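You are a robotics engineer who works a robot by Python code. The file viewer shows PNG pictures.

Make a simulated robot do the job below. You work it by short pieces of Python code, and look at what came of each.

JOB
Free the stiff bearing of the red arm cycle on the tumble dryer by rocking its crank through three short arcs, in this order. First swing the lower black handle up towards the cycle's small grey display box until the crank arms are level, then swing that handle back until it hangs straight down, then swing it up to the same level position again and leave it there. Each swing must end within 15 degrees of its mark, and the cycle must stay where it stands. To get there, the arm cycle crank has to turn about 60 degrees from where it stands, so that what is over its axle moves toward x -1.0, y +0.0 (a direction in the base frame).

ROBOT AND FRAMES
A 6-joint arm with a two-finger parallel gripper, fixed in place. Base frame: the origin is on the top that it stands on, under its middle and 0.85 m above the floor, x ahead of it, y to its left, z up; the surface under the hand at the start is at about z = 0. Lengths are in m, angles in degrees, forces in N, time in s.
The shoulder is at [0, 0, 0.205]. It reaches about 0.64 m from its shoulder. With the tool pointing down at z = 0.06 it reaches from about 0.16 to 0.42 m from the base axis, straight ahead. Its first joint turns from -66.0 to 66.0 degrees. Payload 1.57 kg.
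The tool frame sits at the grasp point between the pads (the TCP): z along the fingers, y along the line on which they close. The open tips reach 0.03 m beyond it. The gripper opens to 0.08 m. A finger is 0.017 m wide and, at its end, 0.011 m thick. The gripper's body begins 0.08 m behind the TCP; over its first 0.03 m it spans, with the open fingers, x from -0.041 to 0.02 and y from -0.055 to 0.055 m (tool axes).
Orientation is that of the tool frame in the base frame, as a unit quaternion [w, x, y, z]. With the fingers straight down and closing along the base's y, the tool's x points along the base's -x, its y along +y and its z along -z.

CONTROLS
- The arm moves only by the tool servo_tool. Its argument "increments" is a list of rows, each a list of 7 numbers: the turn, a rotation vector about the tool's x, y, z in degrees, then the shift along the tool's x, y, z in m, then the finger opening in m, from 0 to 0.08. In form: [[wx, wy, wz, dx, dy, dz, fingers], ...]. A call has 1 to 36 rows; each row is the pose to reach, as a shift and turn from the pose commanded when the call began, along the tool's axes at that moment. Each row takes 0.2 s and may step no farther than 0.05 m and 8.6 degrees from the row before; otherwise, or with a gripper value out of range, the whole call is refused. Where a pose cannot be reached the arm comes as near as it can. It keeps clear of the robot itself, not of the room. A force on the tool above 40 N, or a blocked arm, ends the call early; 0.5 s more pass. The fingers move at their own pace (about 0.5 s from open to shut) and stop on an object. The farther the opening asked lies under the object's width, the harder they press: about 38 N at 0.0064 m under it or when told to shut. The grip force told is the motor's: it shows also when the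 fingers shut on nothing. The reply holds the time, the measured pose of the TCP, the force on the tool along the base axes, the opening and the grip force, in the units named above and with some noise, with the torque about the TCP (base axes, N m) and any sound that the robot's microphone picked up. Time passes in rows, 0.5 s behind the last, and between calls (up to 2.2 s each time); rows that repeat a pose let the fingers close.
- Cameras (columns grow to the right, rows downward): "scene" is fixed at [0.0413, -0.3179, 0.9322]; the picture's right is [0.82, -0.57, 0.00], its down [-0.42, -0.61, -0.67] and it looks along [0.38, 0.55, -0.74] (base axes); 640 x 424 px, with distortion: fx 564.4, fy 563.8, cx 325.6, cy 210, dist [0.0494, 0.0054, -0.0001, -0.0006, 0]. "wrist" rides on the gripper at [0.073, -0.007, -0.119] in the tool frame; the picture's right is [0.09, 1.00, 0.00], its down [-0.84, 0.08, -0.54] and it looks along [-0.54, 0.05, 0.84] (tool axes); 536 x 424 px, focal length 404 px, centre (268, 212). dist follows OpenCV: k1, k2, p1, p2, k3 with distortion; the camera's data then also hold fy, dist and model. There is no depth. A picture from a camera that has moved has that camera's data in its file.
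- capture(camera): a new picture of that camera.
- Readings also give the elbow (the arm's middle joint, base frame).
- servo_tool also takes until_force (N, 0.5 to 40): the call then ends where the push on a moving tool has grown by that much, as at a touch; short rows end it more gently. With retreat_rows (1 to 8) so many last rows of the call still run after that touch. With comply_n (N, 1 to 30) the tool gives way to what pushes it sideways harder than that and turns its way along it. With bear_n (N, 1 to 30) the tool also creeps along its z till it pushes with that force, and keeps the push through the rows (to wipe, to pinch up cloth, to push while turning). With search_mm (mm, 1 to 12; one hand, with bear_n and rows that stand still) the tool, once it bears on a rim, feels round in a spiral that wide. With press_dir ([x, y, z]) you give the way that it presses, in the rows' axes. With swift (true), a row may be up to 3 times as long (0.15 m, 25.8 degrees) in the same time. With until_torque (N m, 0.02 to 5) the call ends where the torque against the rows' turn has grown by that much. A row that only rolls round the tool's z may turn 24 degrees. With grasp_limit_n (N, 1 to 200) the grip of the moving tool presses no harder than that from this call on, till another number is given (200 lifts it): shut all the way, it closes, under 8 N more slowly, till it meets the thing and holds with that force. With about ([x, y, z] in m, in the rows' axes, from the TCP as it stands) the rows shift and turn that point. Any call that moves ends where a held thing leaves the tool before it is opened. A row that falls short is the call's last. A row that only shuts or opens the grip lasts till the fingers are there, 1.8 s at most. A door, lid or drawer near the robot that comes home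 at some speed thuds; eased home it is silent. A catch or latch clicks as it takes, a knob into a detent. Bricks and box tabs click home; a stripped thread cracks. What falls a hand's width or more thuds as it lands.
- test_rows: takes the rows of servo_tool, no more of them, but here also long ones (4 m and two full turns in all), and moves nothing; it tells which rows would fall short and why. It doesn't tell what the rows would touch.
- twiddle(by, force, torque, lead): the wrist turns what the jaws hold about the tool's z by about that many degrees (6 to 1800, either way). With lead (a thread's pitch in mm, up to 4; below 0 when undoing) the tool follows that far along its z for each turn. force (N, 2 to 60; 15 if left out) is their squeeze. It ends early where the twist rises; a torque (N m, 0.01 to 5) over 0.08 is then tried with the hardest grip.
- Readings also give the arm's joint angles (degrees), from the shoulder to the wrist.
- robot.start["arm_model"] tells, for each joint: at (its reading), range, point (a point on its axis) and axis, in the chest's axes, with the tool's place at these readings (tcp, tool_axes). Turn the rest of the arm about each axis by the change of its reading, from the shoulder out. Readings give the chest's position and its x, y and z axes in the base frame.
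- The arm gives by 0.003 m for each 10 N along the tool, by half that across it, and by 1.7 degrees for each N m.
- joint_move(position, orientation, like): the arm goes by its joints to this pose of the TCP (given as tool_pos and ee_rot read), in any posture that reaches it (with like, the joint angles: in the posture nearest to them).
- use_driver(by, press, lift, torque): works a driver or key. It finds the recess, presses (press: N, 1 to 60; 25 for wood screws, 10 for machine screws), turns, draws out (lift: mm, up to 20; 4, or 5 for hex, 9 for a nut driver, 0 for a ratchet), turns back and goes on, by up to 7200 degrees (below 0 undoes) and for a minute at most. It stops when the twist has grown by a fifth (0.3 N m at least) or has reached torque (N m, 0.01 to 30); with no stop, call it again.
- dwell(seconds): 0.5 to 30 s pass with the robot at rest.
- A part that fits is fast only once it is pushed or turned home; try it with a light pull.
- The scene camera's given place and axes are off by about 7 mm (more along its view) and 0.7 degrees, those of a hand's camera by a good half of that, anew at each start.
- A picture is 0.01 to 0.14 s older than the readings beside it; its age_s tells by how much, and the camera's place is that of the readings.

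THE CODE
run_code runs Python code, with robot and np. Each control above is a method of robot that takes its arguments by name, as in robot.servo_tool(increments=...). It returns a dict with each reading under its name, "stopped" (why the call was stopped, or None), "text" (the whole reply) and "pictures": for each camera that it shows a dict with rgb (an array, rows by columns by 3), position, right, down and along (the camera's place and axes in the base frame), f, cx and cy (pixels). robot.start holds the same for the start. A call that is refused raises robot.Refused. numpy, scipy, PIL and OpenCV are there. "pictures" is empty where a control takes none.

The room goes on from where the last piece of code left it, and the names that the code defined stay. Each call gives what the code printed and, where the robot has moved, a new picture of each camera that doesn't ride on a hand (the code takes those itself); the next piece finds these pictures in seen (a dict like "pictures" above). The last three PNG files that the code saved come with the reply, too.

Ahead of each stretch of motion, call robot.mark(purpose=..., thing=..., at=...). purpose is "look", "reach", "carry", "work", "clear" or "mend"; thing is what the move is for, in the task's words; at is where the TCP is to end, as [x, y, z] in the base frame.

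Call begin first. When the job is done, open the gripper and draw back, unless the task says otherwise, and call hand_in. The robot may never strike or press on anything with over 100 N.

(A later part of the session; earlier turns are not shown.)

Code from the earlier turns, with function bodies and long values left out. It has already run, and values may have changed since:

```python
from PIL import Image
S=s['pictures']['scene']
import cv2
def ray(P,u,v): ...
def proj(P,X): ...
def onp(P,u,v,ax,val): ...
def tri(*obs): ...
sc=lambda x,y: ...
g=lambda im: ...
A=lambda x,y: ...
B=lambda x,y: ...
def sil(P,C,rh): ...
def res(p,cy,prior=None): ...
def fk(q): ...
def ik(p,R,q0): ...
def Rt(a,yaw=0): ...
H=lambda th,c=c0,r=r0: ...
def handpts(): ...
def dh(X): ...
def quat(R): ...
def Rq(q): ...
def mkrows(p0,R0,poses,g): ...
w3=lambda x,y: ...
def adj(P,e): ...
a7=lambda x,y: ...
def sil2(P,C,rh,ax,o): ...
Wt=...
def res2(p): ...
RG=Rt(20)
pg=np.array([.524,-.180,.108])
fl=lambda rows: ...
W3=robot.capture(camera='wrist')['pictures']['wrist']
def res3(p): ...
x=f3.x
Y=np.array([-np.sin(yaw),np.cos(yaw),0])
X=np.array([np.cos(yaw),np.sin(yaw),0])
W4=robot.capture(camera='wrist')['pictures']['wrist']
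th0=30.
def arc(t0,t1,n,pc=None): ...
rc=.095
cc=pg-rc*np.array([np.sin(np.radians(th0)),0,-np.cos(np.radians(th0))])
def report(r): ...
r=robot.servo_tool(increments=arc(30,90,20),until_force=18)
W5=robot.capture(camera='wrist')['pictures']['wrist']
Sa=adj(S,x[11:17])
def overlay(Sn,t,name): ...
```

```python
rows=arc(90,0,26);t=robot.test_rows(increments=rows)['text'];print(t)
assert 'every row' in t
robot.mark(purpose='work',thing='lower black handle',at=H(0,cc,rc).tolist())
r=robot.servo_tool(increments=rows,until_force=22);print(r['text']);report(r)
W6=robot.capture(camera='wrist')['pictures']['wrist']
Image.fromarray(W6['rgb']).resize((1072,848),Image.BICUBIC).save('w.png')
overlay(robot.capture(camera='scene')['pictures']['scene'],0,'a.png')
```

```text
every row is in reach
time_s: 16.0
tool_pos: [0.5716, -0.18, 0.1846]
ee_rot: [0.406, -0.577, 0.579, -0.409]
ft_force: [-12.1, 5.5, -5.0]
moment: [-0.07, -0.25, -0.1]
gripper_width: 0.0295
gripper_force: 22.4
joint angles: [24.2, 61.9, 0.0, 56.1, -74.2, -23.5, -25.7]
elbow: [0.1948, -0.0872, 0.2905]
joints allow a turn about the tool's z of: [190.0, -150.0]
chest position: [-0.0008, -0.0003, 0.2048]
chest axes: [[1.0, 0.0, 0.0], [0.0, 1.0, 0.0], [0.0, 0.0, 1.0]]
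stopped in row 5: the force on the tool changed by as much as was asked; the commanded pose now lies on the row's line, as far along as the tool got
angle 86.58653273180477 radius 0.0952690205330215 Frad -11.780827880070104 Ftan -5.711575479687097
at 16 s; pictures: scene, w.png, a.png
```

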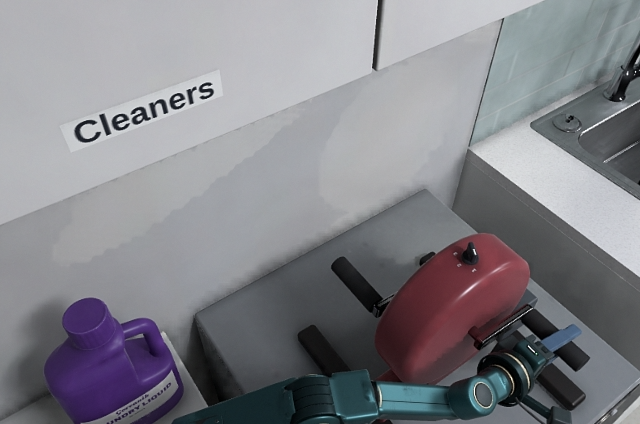

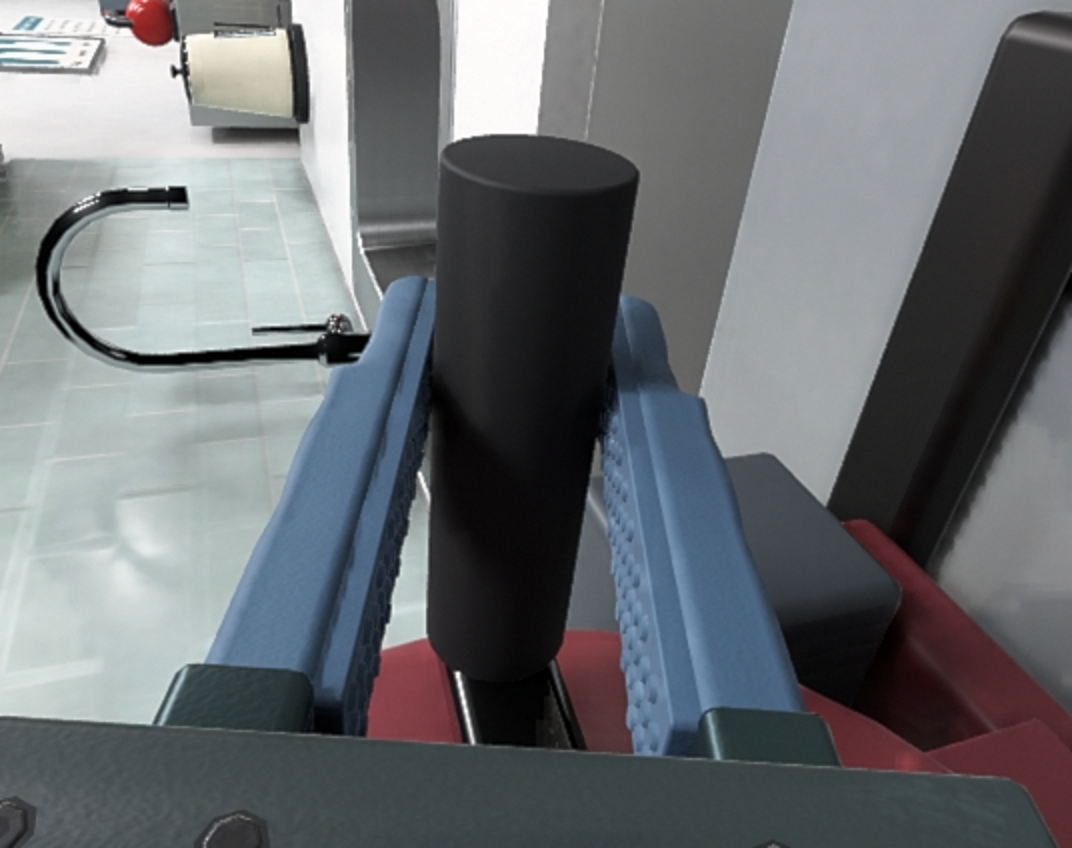

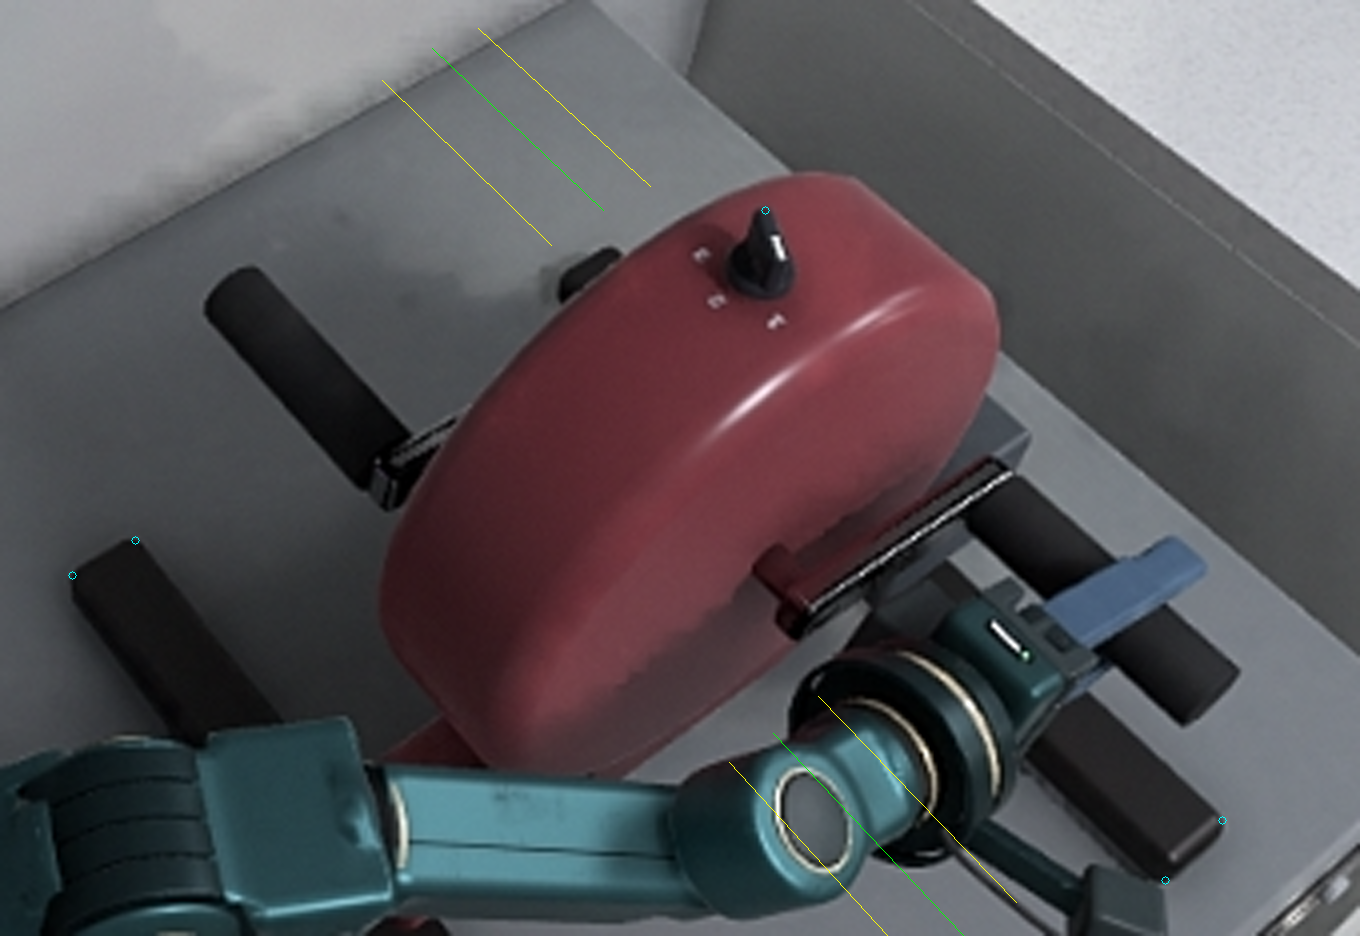

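```python
for aend in(35,40,45):
    q=np.array(r['joint angles'])
    for th in(86,70,55,40,25,10,0):
        a=20+(aend-20)*(86.5-th)/86.5
        q,e=ik(H(th,cc,rc),Rt(a),q);print(aend,th,round(a,1),q.round(1),round(e,4))
for P in(W3,W4,W5,W6):
    M=np.stack([P['right'],P['down'],P['along']],1)@np.stack([Wt['right'],Wt['down'],Wt['along']],1).T
    p=P['position']-M@np.array([.0735,-.0068,-.1193]);d=p-cc;print(p,np.degrees(np.arctan2(d[0],-d[2])),np.hypot(d[0],d[2]))
```

```text
35 86 20.1 [ 24.6  62.    0.   55.6 -76.9 -23.7 -23.2] 0.0
35 70 22.9 [ 24.5  62.8   0.   58.5 -74.9 -23.4 -26.5] 0.0
35 55 25.5 [ 24.5  61.7   0.   64.3 -70.  -23.5 -32.7] 0.0
35 40 28.1 [ 24.8  59.4   0.   71.8 -64.8 -24.1 -39.6] 0.0
35 25 30.7 [ 25.4  56.1   0.   80.  -60.7 -25.  -45.4] 0.0
35 10 33.3 [ 26.5  52.1   0.   88.2 -58.7 -25.9 -49.3] 0.0
35 0 35.0 [ 27.4  49.    0.   93.5 -58.8 -26.2 -50.6] 0.0
40 86 20.1 [ 24.7  62.    0.   55.6 -77.1 -23.7 -23. ] 0.0
40 70 23.8 [ 24.9  63.    0.   57.4 -79.6 -23.1 -21.9] 0.0
40 55 27.3 [ 25.1  61.9   0.   62.6 -78.4 -22.7 -24.7] 0.0
40 40 30.8 [ 25.6  59.4   0.   69.7 -76.  -22.5 -28.9] 0.0
40 25 34.2 [ 26.3  56.    0.   77.5 -74.3 -22.4 -32.4] 0.0
40 10 37.7 [ 27.4  51.9   0.   85.2 -74.8 -22.2 -33.9] 0.0
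40 0 40.0 [ 28.5  48.8   0.   90.1 -77.1 -22.  -33.1] 0.0
45 86 20.1 [ 24.7  62.    0.   55.5 -77.2 -23.7 -22.9] 0.0
45 70 24.8 [ 25.3  63.2   0.   56.1 -84.7 -23.  -17. ] 0.0
45 55 29.1 [ 25.9  62.3   0.   60.1 -88.3 -22.5 -15.2] 0.0
45 40 33.4 [ 26.7  59.9   0.   66.4 -90.3 -22.  -15.1] 0.0
45 25 37.8 [ 27.7  56.6   0.   73.4 -93.1 -21.6 -14.5] 0.0
45 10 42.1 [ 29.2  52.6   0.   80.  -98.7 -21.5 -11.2] 0.0
45 0 45.0 [  30.6   49.7    0.    83.7 -104.8  -21.8   -6.7] 0.0
[ 0.5241 -0.1776  0.108 ] 30.050270209520768 0.09501568676263261
[ 0.5227 -0.1781  0.1081] 29.350894672814015 0.09431633502969594
[ 0.5712 -0.1789  0.1893] 89.43632155829836 0.09472780255081686
[ 0.5711 -0.1788  0.1834] 85.84241623116218 0.09481769271009424
at 16 s; pictures: none, as the robot has not moved
```

```python
aof=lambda th:20+20*(86.3-min(th,86.3))/86.3
pc=H(86.3,cc,rc)
n=24;s_=np.linspace(0,1,n+1)[1:];u=.5*s_+.5*(3*s_**2-2*s_**3)
poses=[(H(86.3*(1-k),cc,rc-.001*(1-k))+[0,.0006,0],Rt(aof(86.3*(1-k)))) for k in u]
rows=fl(mkrows(pc,RG,poses,0.))
t=robot.test_rows(increments=rows)['text'];print(t)
assert 'every row' in t
robot.mark(purpose='work',thing='lower black handle',at=poses[-1][0].tolist())
r=robot.servo_tool(increments=rows,until_force=32,grasp_limit_n=14);print(r['text']);report(r)
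W7=robot.capture(camera='wrist')['pictures']['wrist']
Image.fromarray(W7['rgb']).resize((1072,848),Image.BICUBIC).save('w.png')
overlay(robot.capture(camera='scene')['pictures']['scene'],0,'a.png')
```

```text
every row is in reach
time_s: 22.5
tool_pos: [0.4785, -0.1781, 0.0972]
ee_rot: [0.298, -0.64, 0.642, -0.299]
ft_force: [3.3, -0.1, 3.1]
moment: [0.05, 0.17, -0.01]
gripper_width: 0.0297
gripper_force: 15.8
joint angles: [28.3, 48.8, 0.0, 89.4, -78.4, -21.7, -31.5]
elbow: [0.1653, -0.0875, 0.3389]
joints allow a turn about the tool's z of: [200.0, -140.0]
chest position: [-0.0008, -0.0003, 0.2048]
chest axes: [[1.0, 0.0, 0.0], [0.0, 1.0, 0.0], [0.0, 0.0, 1.0]]
angle 1.231019179288125 radius 0.09309389952389828 Frad -3.0283883568777146 Ftan 3.365837779799777
at 22 s; pictures: scene, w.png, a.png
```

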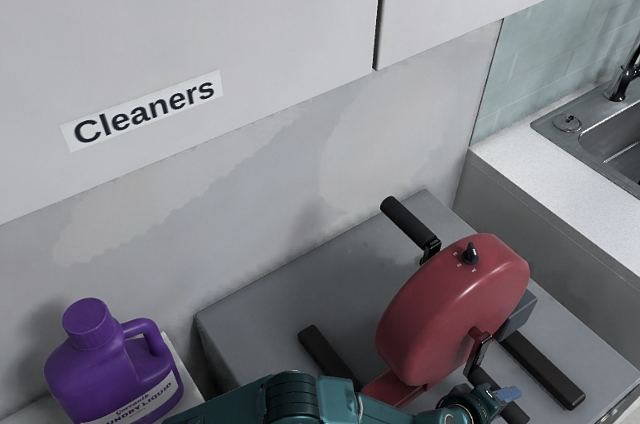

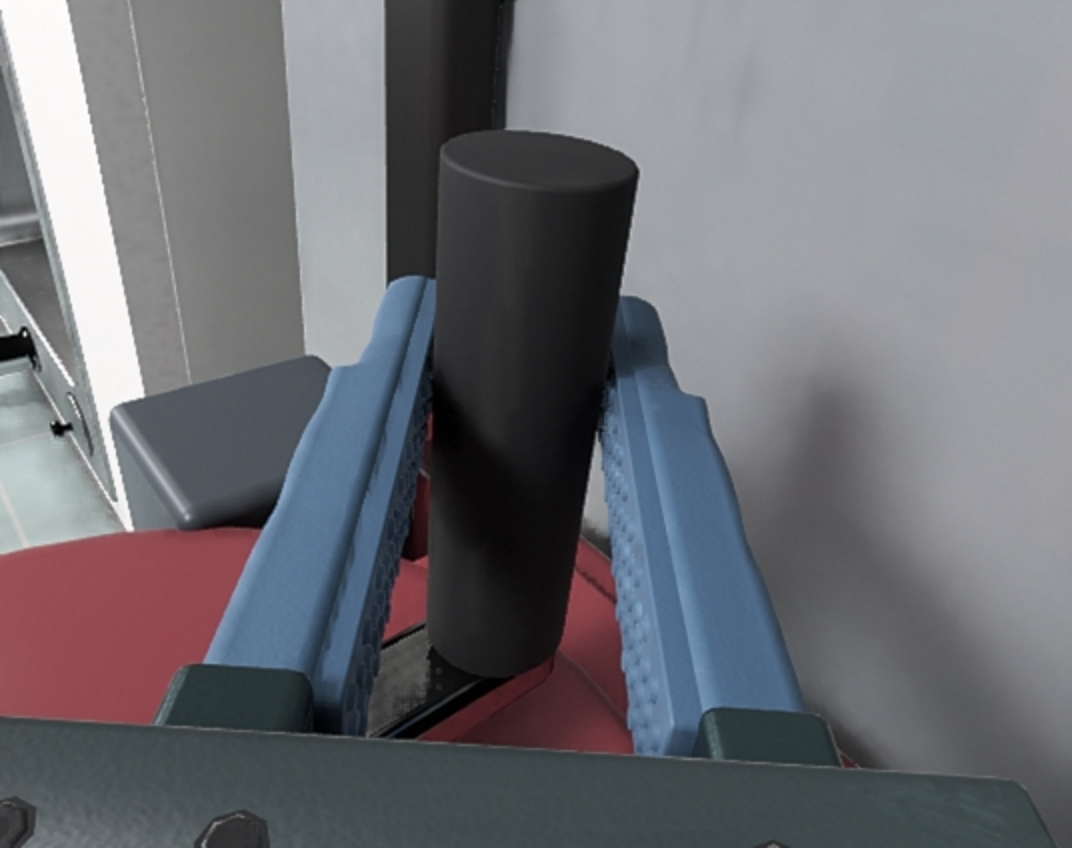

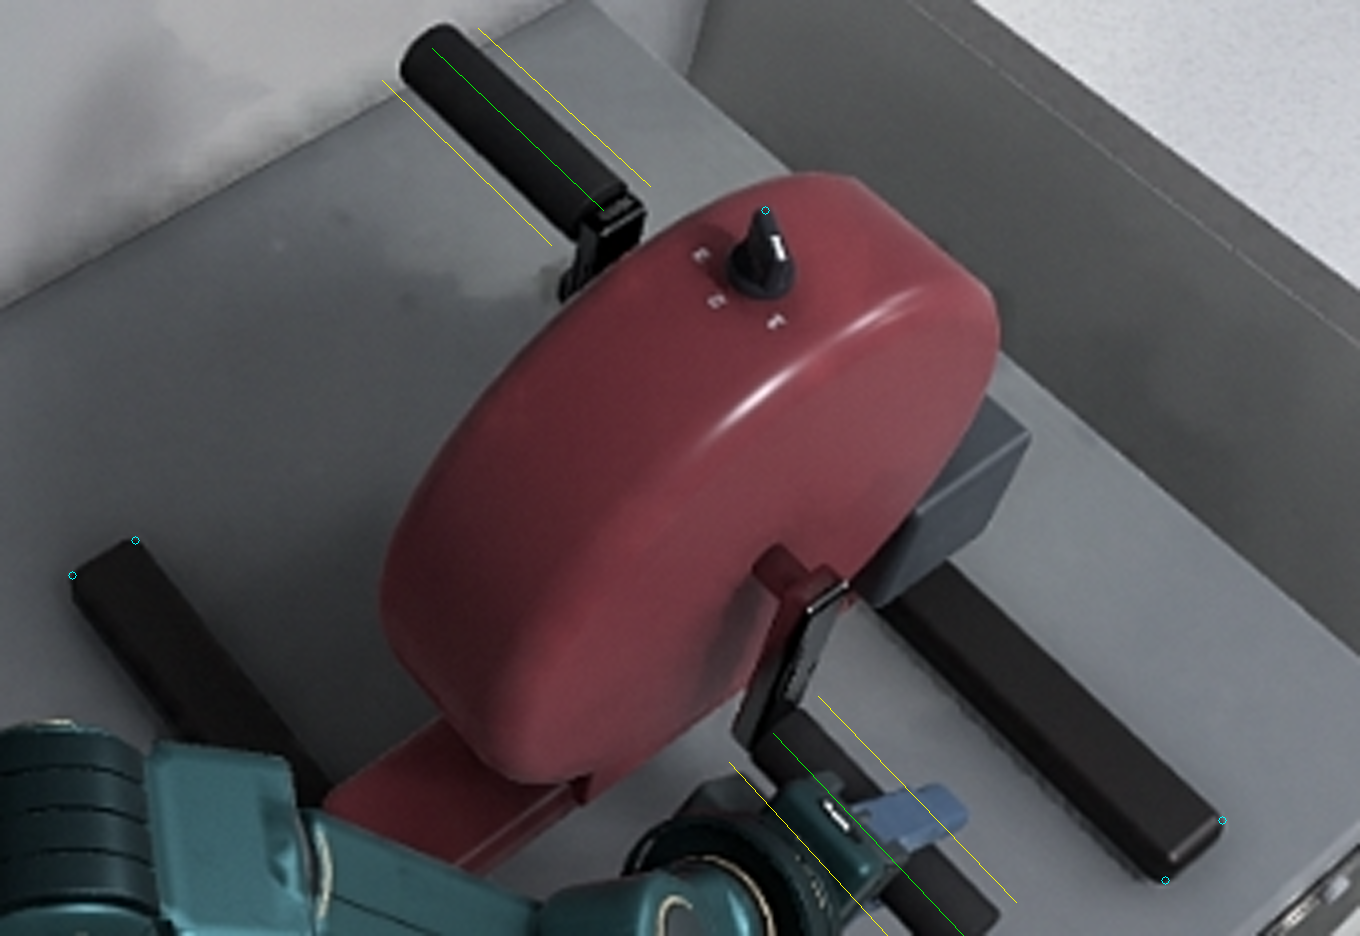

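```python
pc,Rc=poses[-1]
poses=[(H(90.5*k,cc,rc-.0005*k)+[0,.0006,0],Rt(40-20*k)) for k in u]
rows=fl(mkrows(pc,Rc,poses,0.))
t=robot.test_rows(increments=rows)['text'];print(t)
assert 'every row' in t
robot.mark(purpose='work',thing='lower black handle',at=poses[-1][0].tolist())
r=robot.servo_tool(increments=rows,until_force=30);print(r['text']);report(r)
W8=robot.capture(camera='wrist')['pictures']['wrist']
Image.fromarray(W8['rgb']).resize((1072,848),Image.BICUBIC).save('w.png')
overlay(robot.capture(camera='scene')['pictures']['scene'],90,'a.png')
```

```text
every row is in reach
time_s: 29.6
tool_pos: [0.5728, -0.1803, 0.1929]
ee_rot: [-0.407, 0.578, -0.578, 0.407]
ft_force: [1.9, -1.4, -4.8]
moment: [-0.11, -0.19, -0.03]
gripper_width: 0.0297
gripper_force: 15.9
joint angles: [24.9, 61.9, 0.0, 53.9, -80.3, -23.8, -19.4]
elbow: [0.1925, -0.0889, 0.2916]
joints allow a turn about the tool's z of: [190.0, -150.0]
chest position: [-0.0008, -0.0003, 0.2048]
chest axes: [[1.0, 0.0, -0.0001], [0.0, 1.0, 0.0], [0.0001, 0.0, 1.0]]
angle 91.56295202866177 radius 0.09633584074244232 Frad 1.7683718002852298 Ftan -4.850037234491707
at 30 s; pictures: scene, w.png, a.png
```

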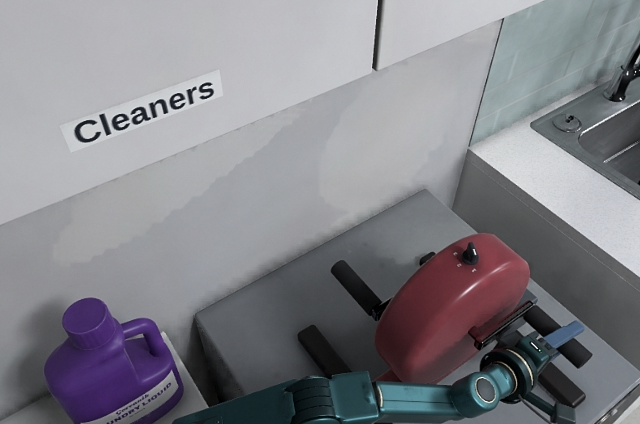

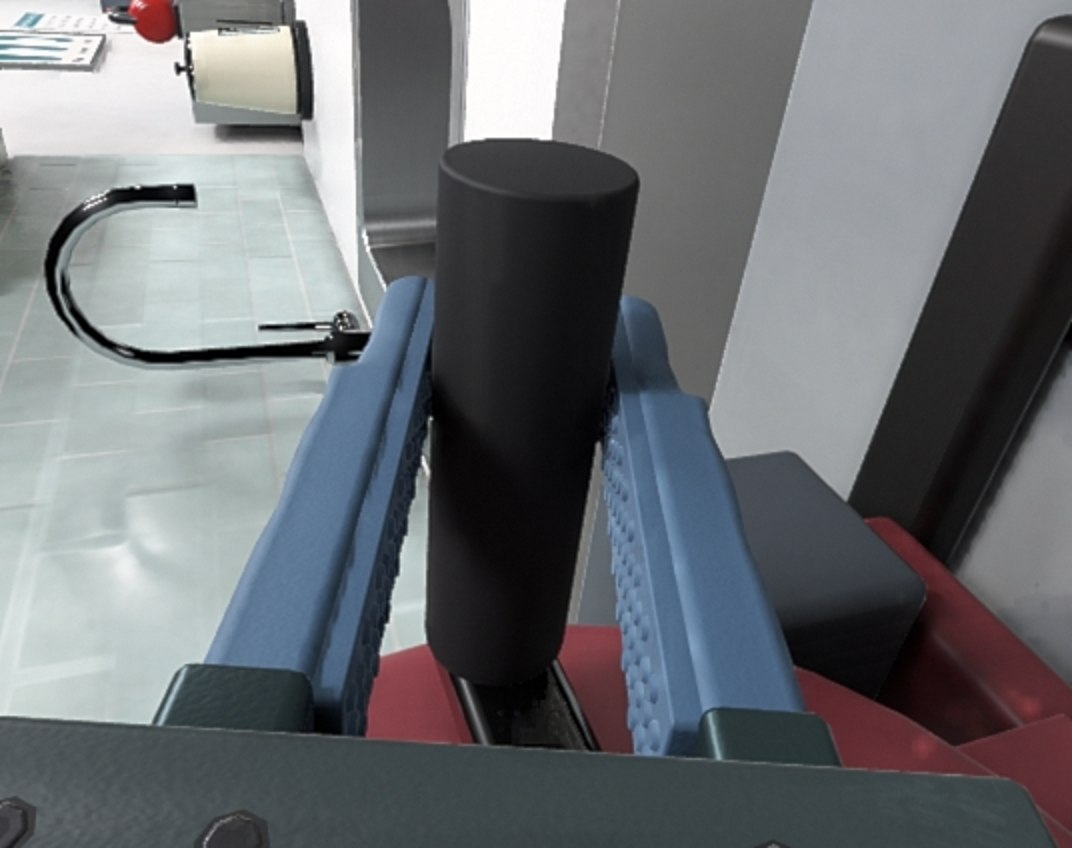

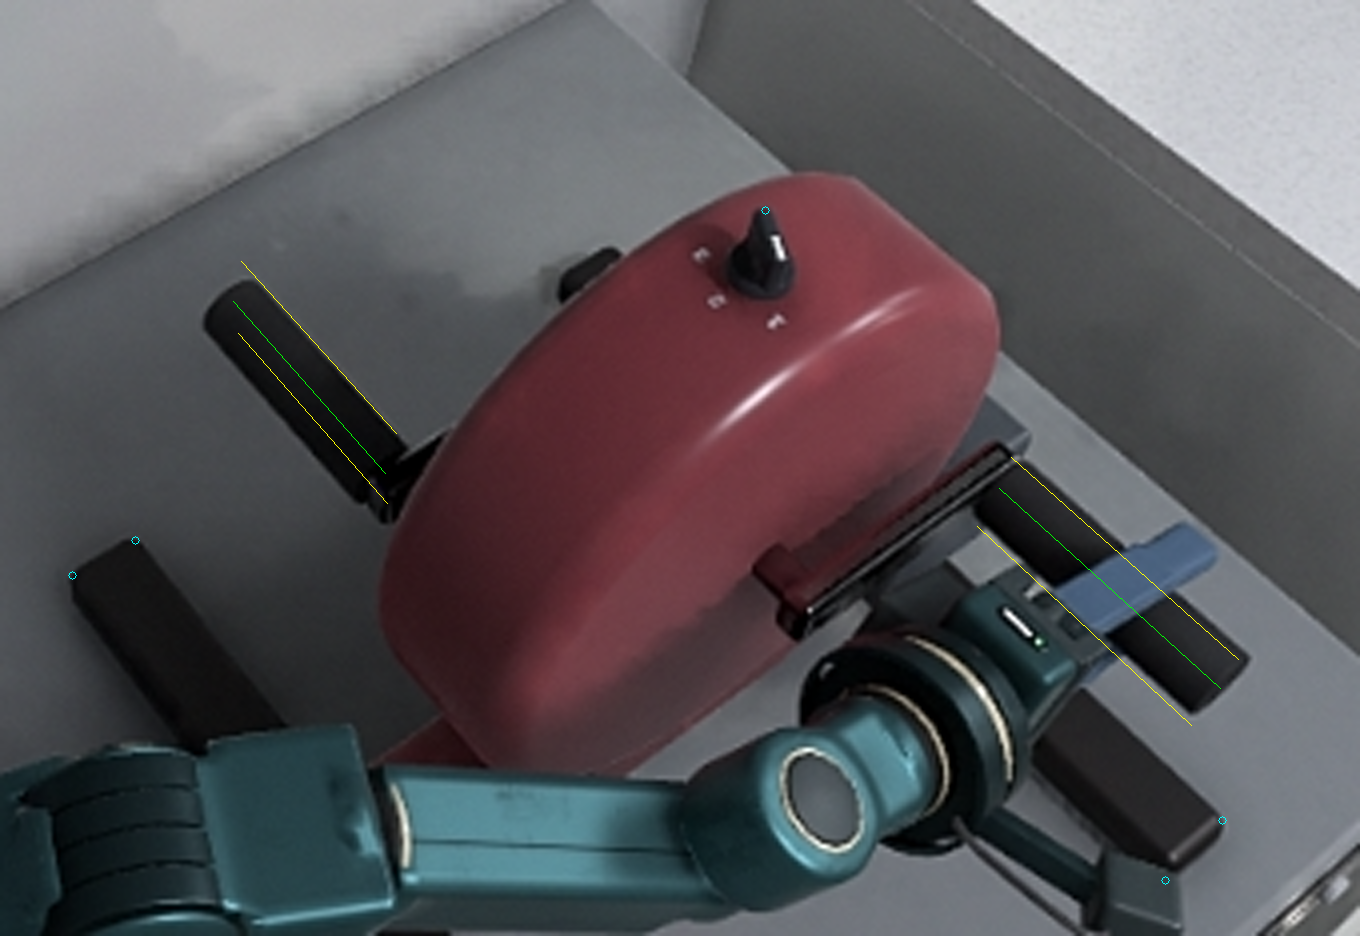

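```python
pc,Rc=poses[-1]
rows=[[0,0,0,0,0,0,.08]]*2
for s1 in np.linspace(0,1,8)[1:]:
    k=.3*s1+.7*(3*s1**2-2*s1**3);rows.append([0,0,0,.05*k*k,0,-.115*k,.08])
rows=fl(rows);t=robot.test_rows(increments=rows)['text'];print(t)
assert 'every row' in t
robot.mark(purpose='clear',thing='lower black handle',at=(pc+Rc@rows[-1][3:6]).tolist())
r=robot.servo_tool(increments=rows);print(r['text'])
W9=robot.capture(camera='wrist')['pictures']['wrist']
Image.fromarray(W9['rgb']).resize((1072,848),Image.BICUBIC).save('w.png')
overlay(robot.capture(camera='scene')['pictures']['scene'],90,'a.png')
```

```text
every row is in reach
time_s: 32.6
tool_pos: [0.4635, -0.2296, 0.2315]
ee_rot: [-0.406, 0.58, -0.578, 0.406]
ft_force: [0.0, -0.8, -0.4]
moment: [-0.02, 0.02, -0.02]
gripper_width: 0.0793
gripper_force: 0.0
joint angles: [39.3, 37.5, 0.0, 89.6, -74.8, -38.1, -35.0]
elbow: [0.1228, -0.0986, 0.3687]
joints allow a turn about the tool's z of: [200.0, -130.0]
chest position: [-0.0008, -0.0003, 0.2048]
chest axes: [[1.0, 0.0, 0.0], [0.0, 1.0, 0.0], [0.0, 0.0, 1.0]]
at 33 s; pictures: scene, w.png, a.png
```

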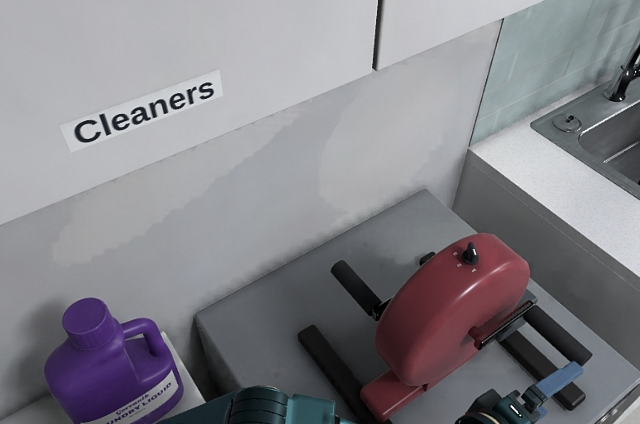

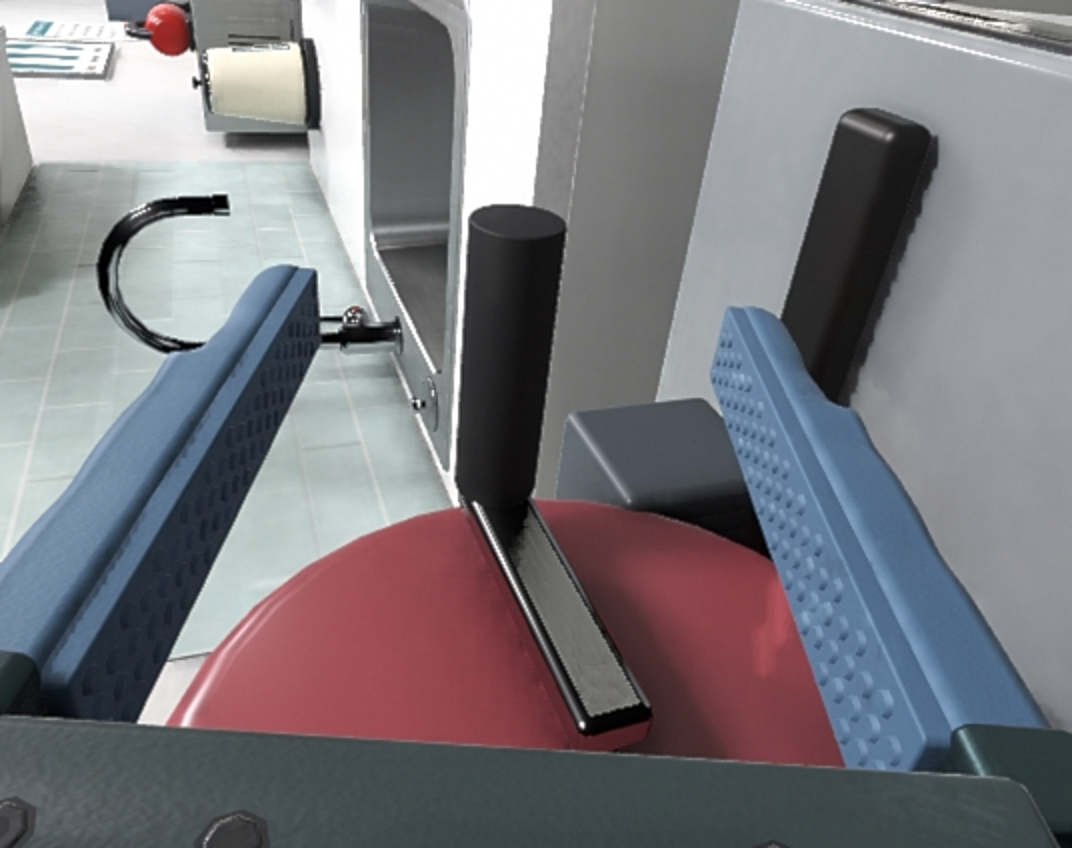

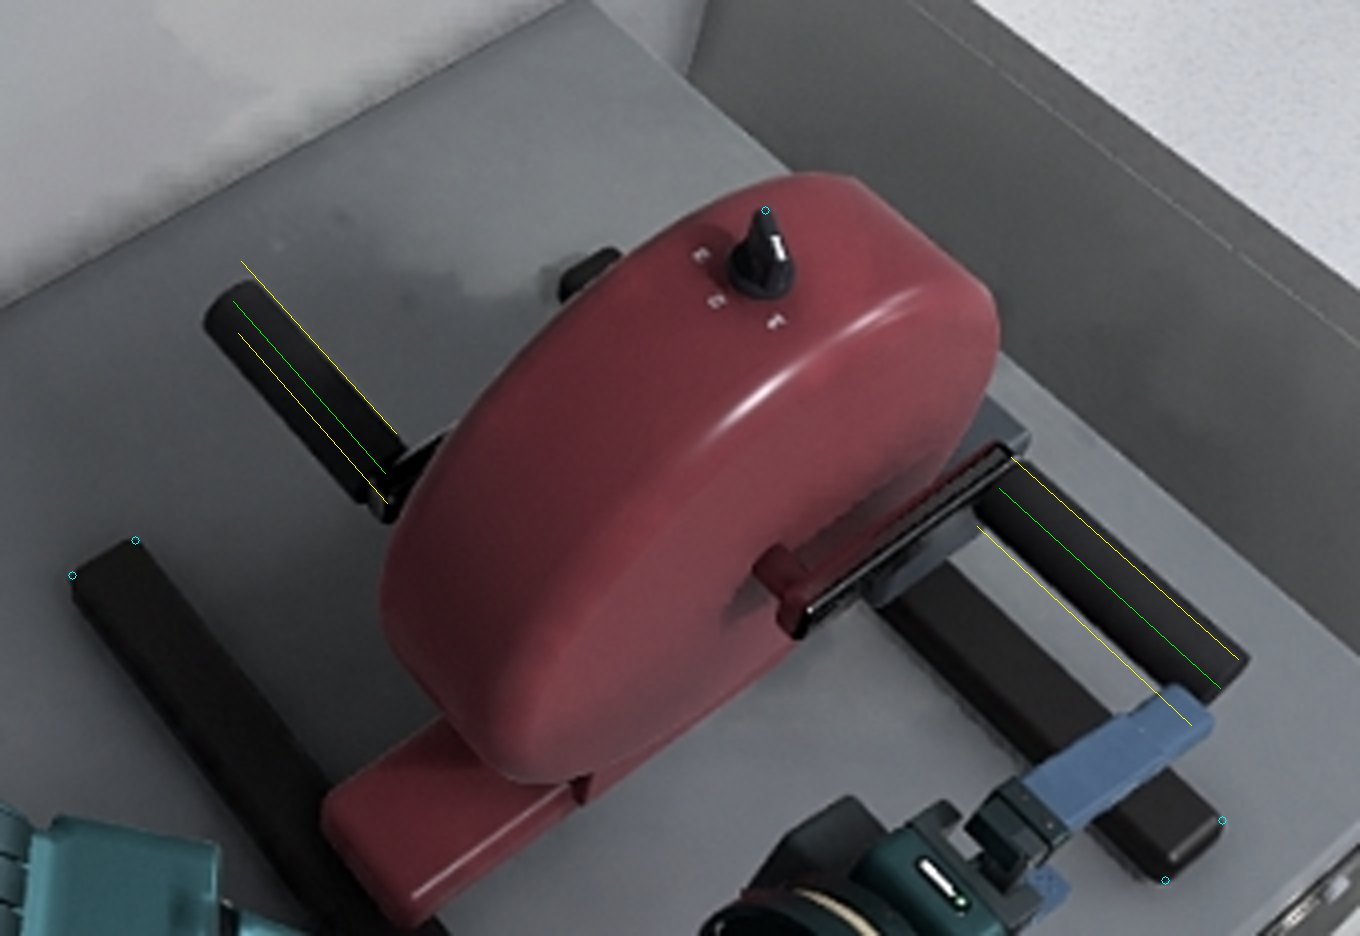

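Request:
hand_in()

```text
Handed in.
```

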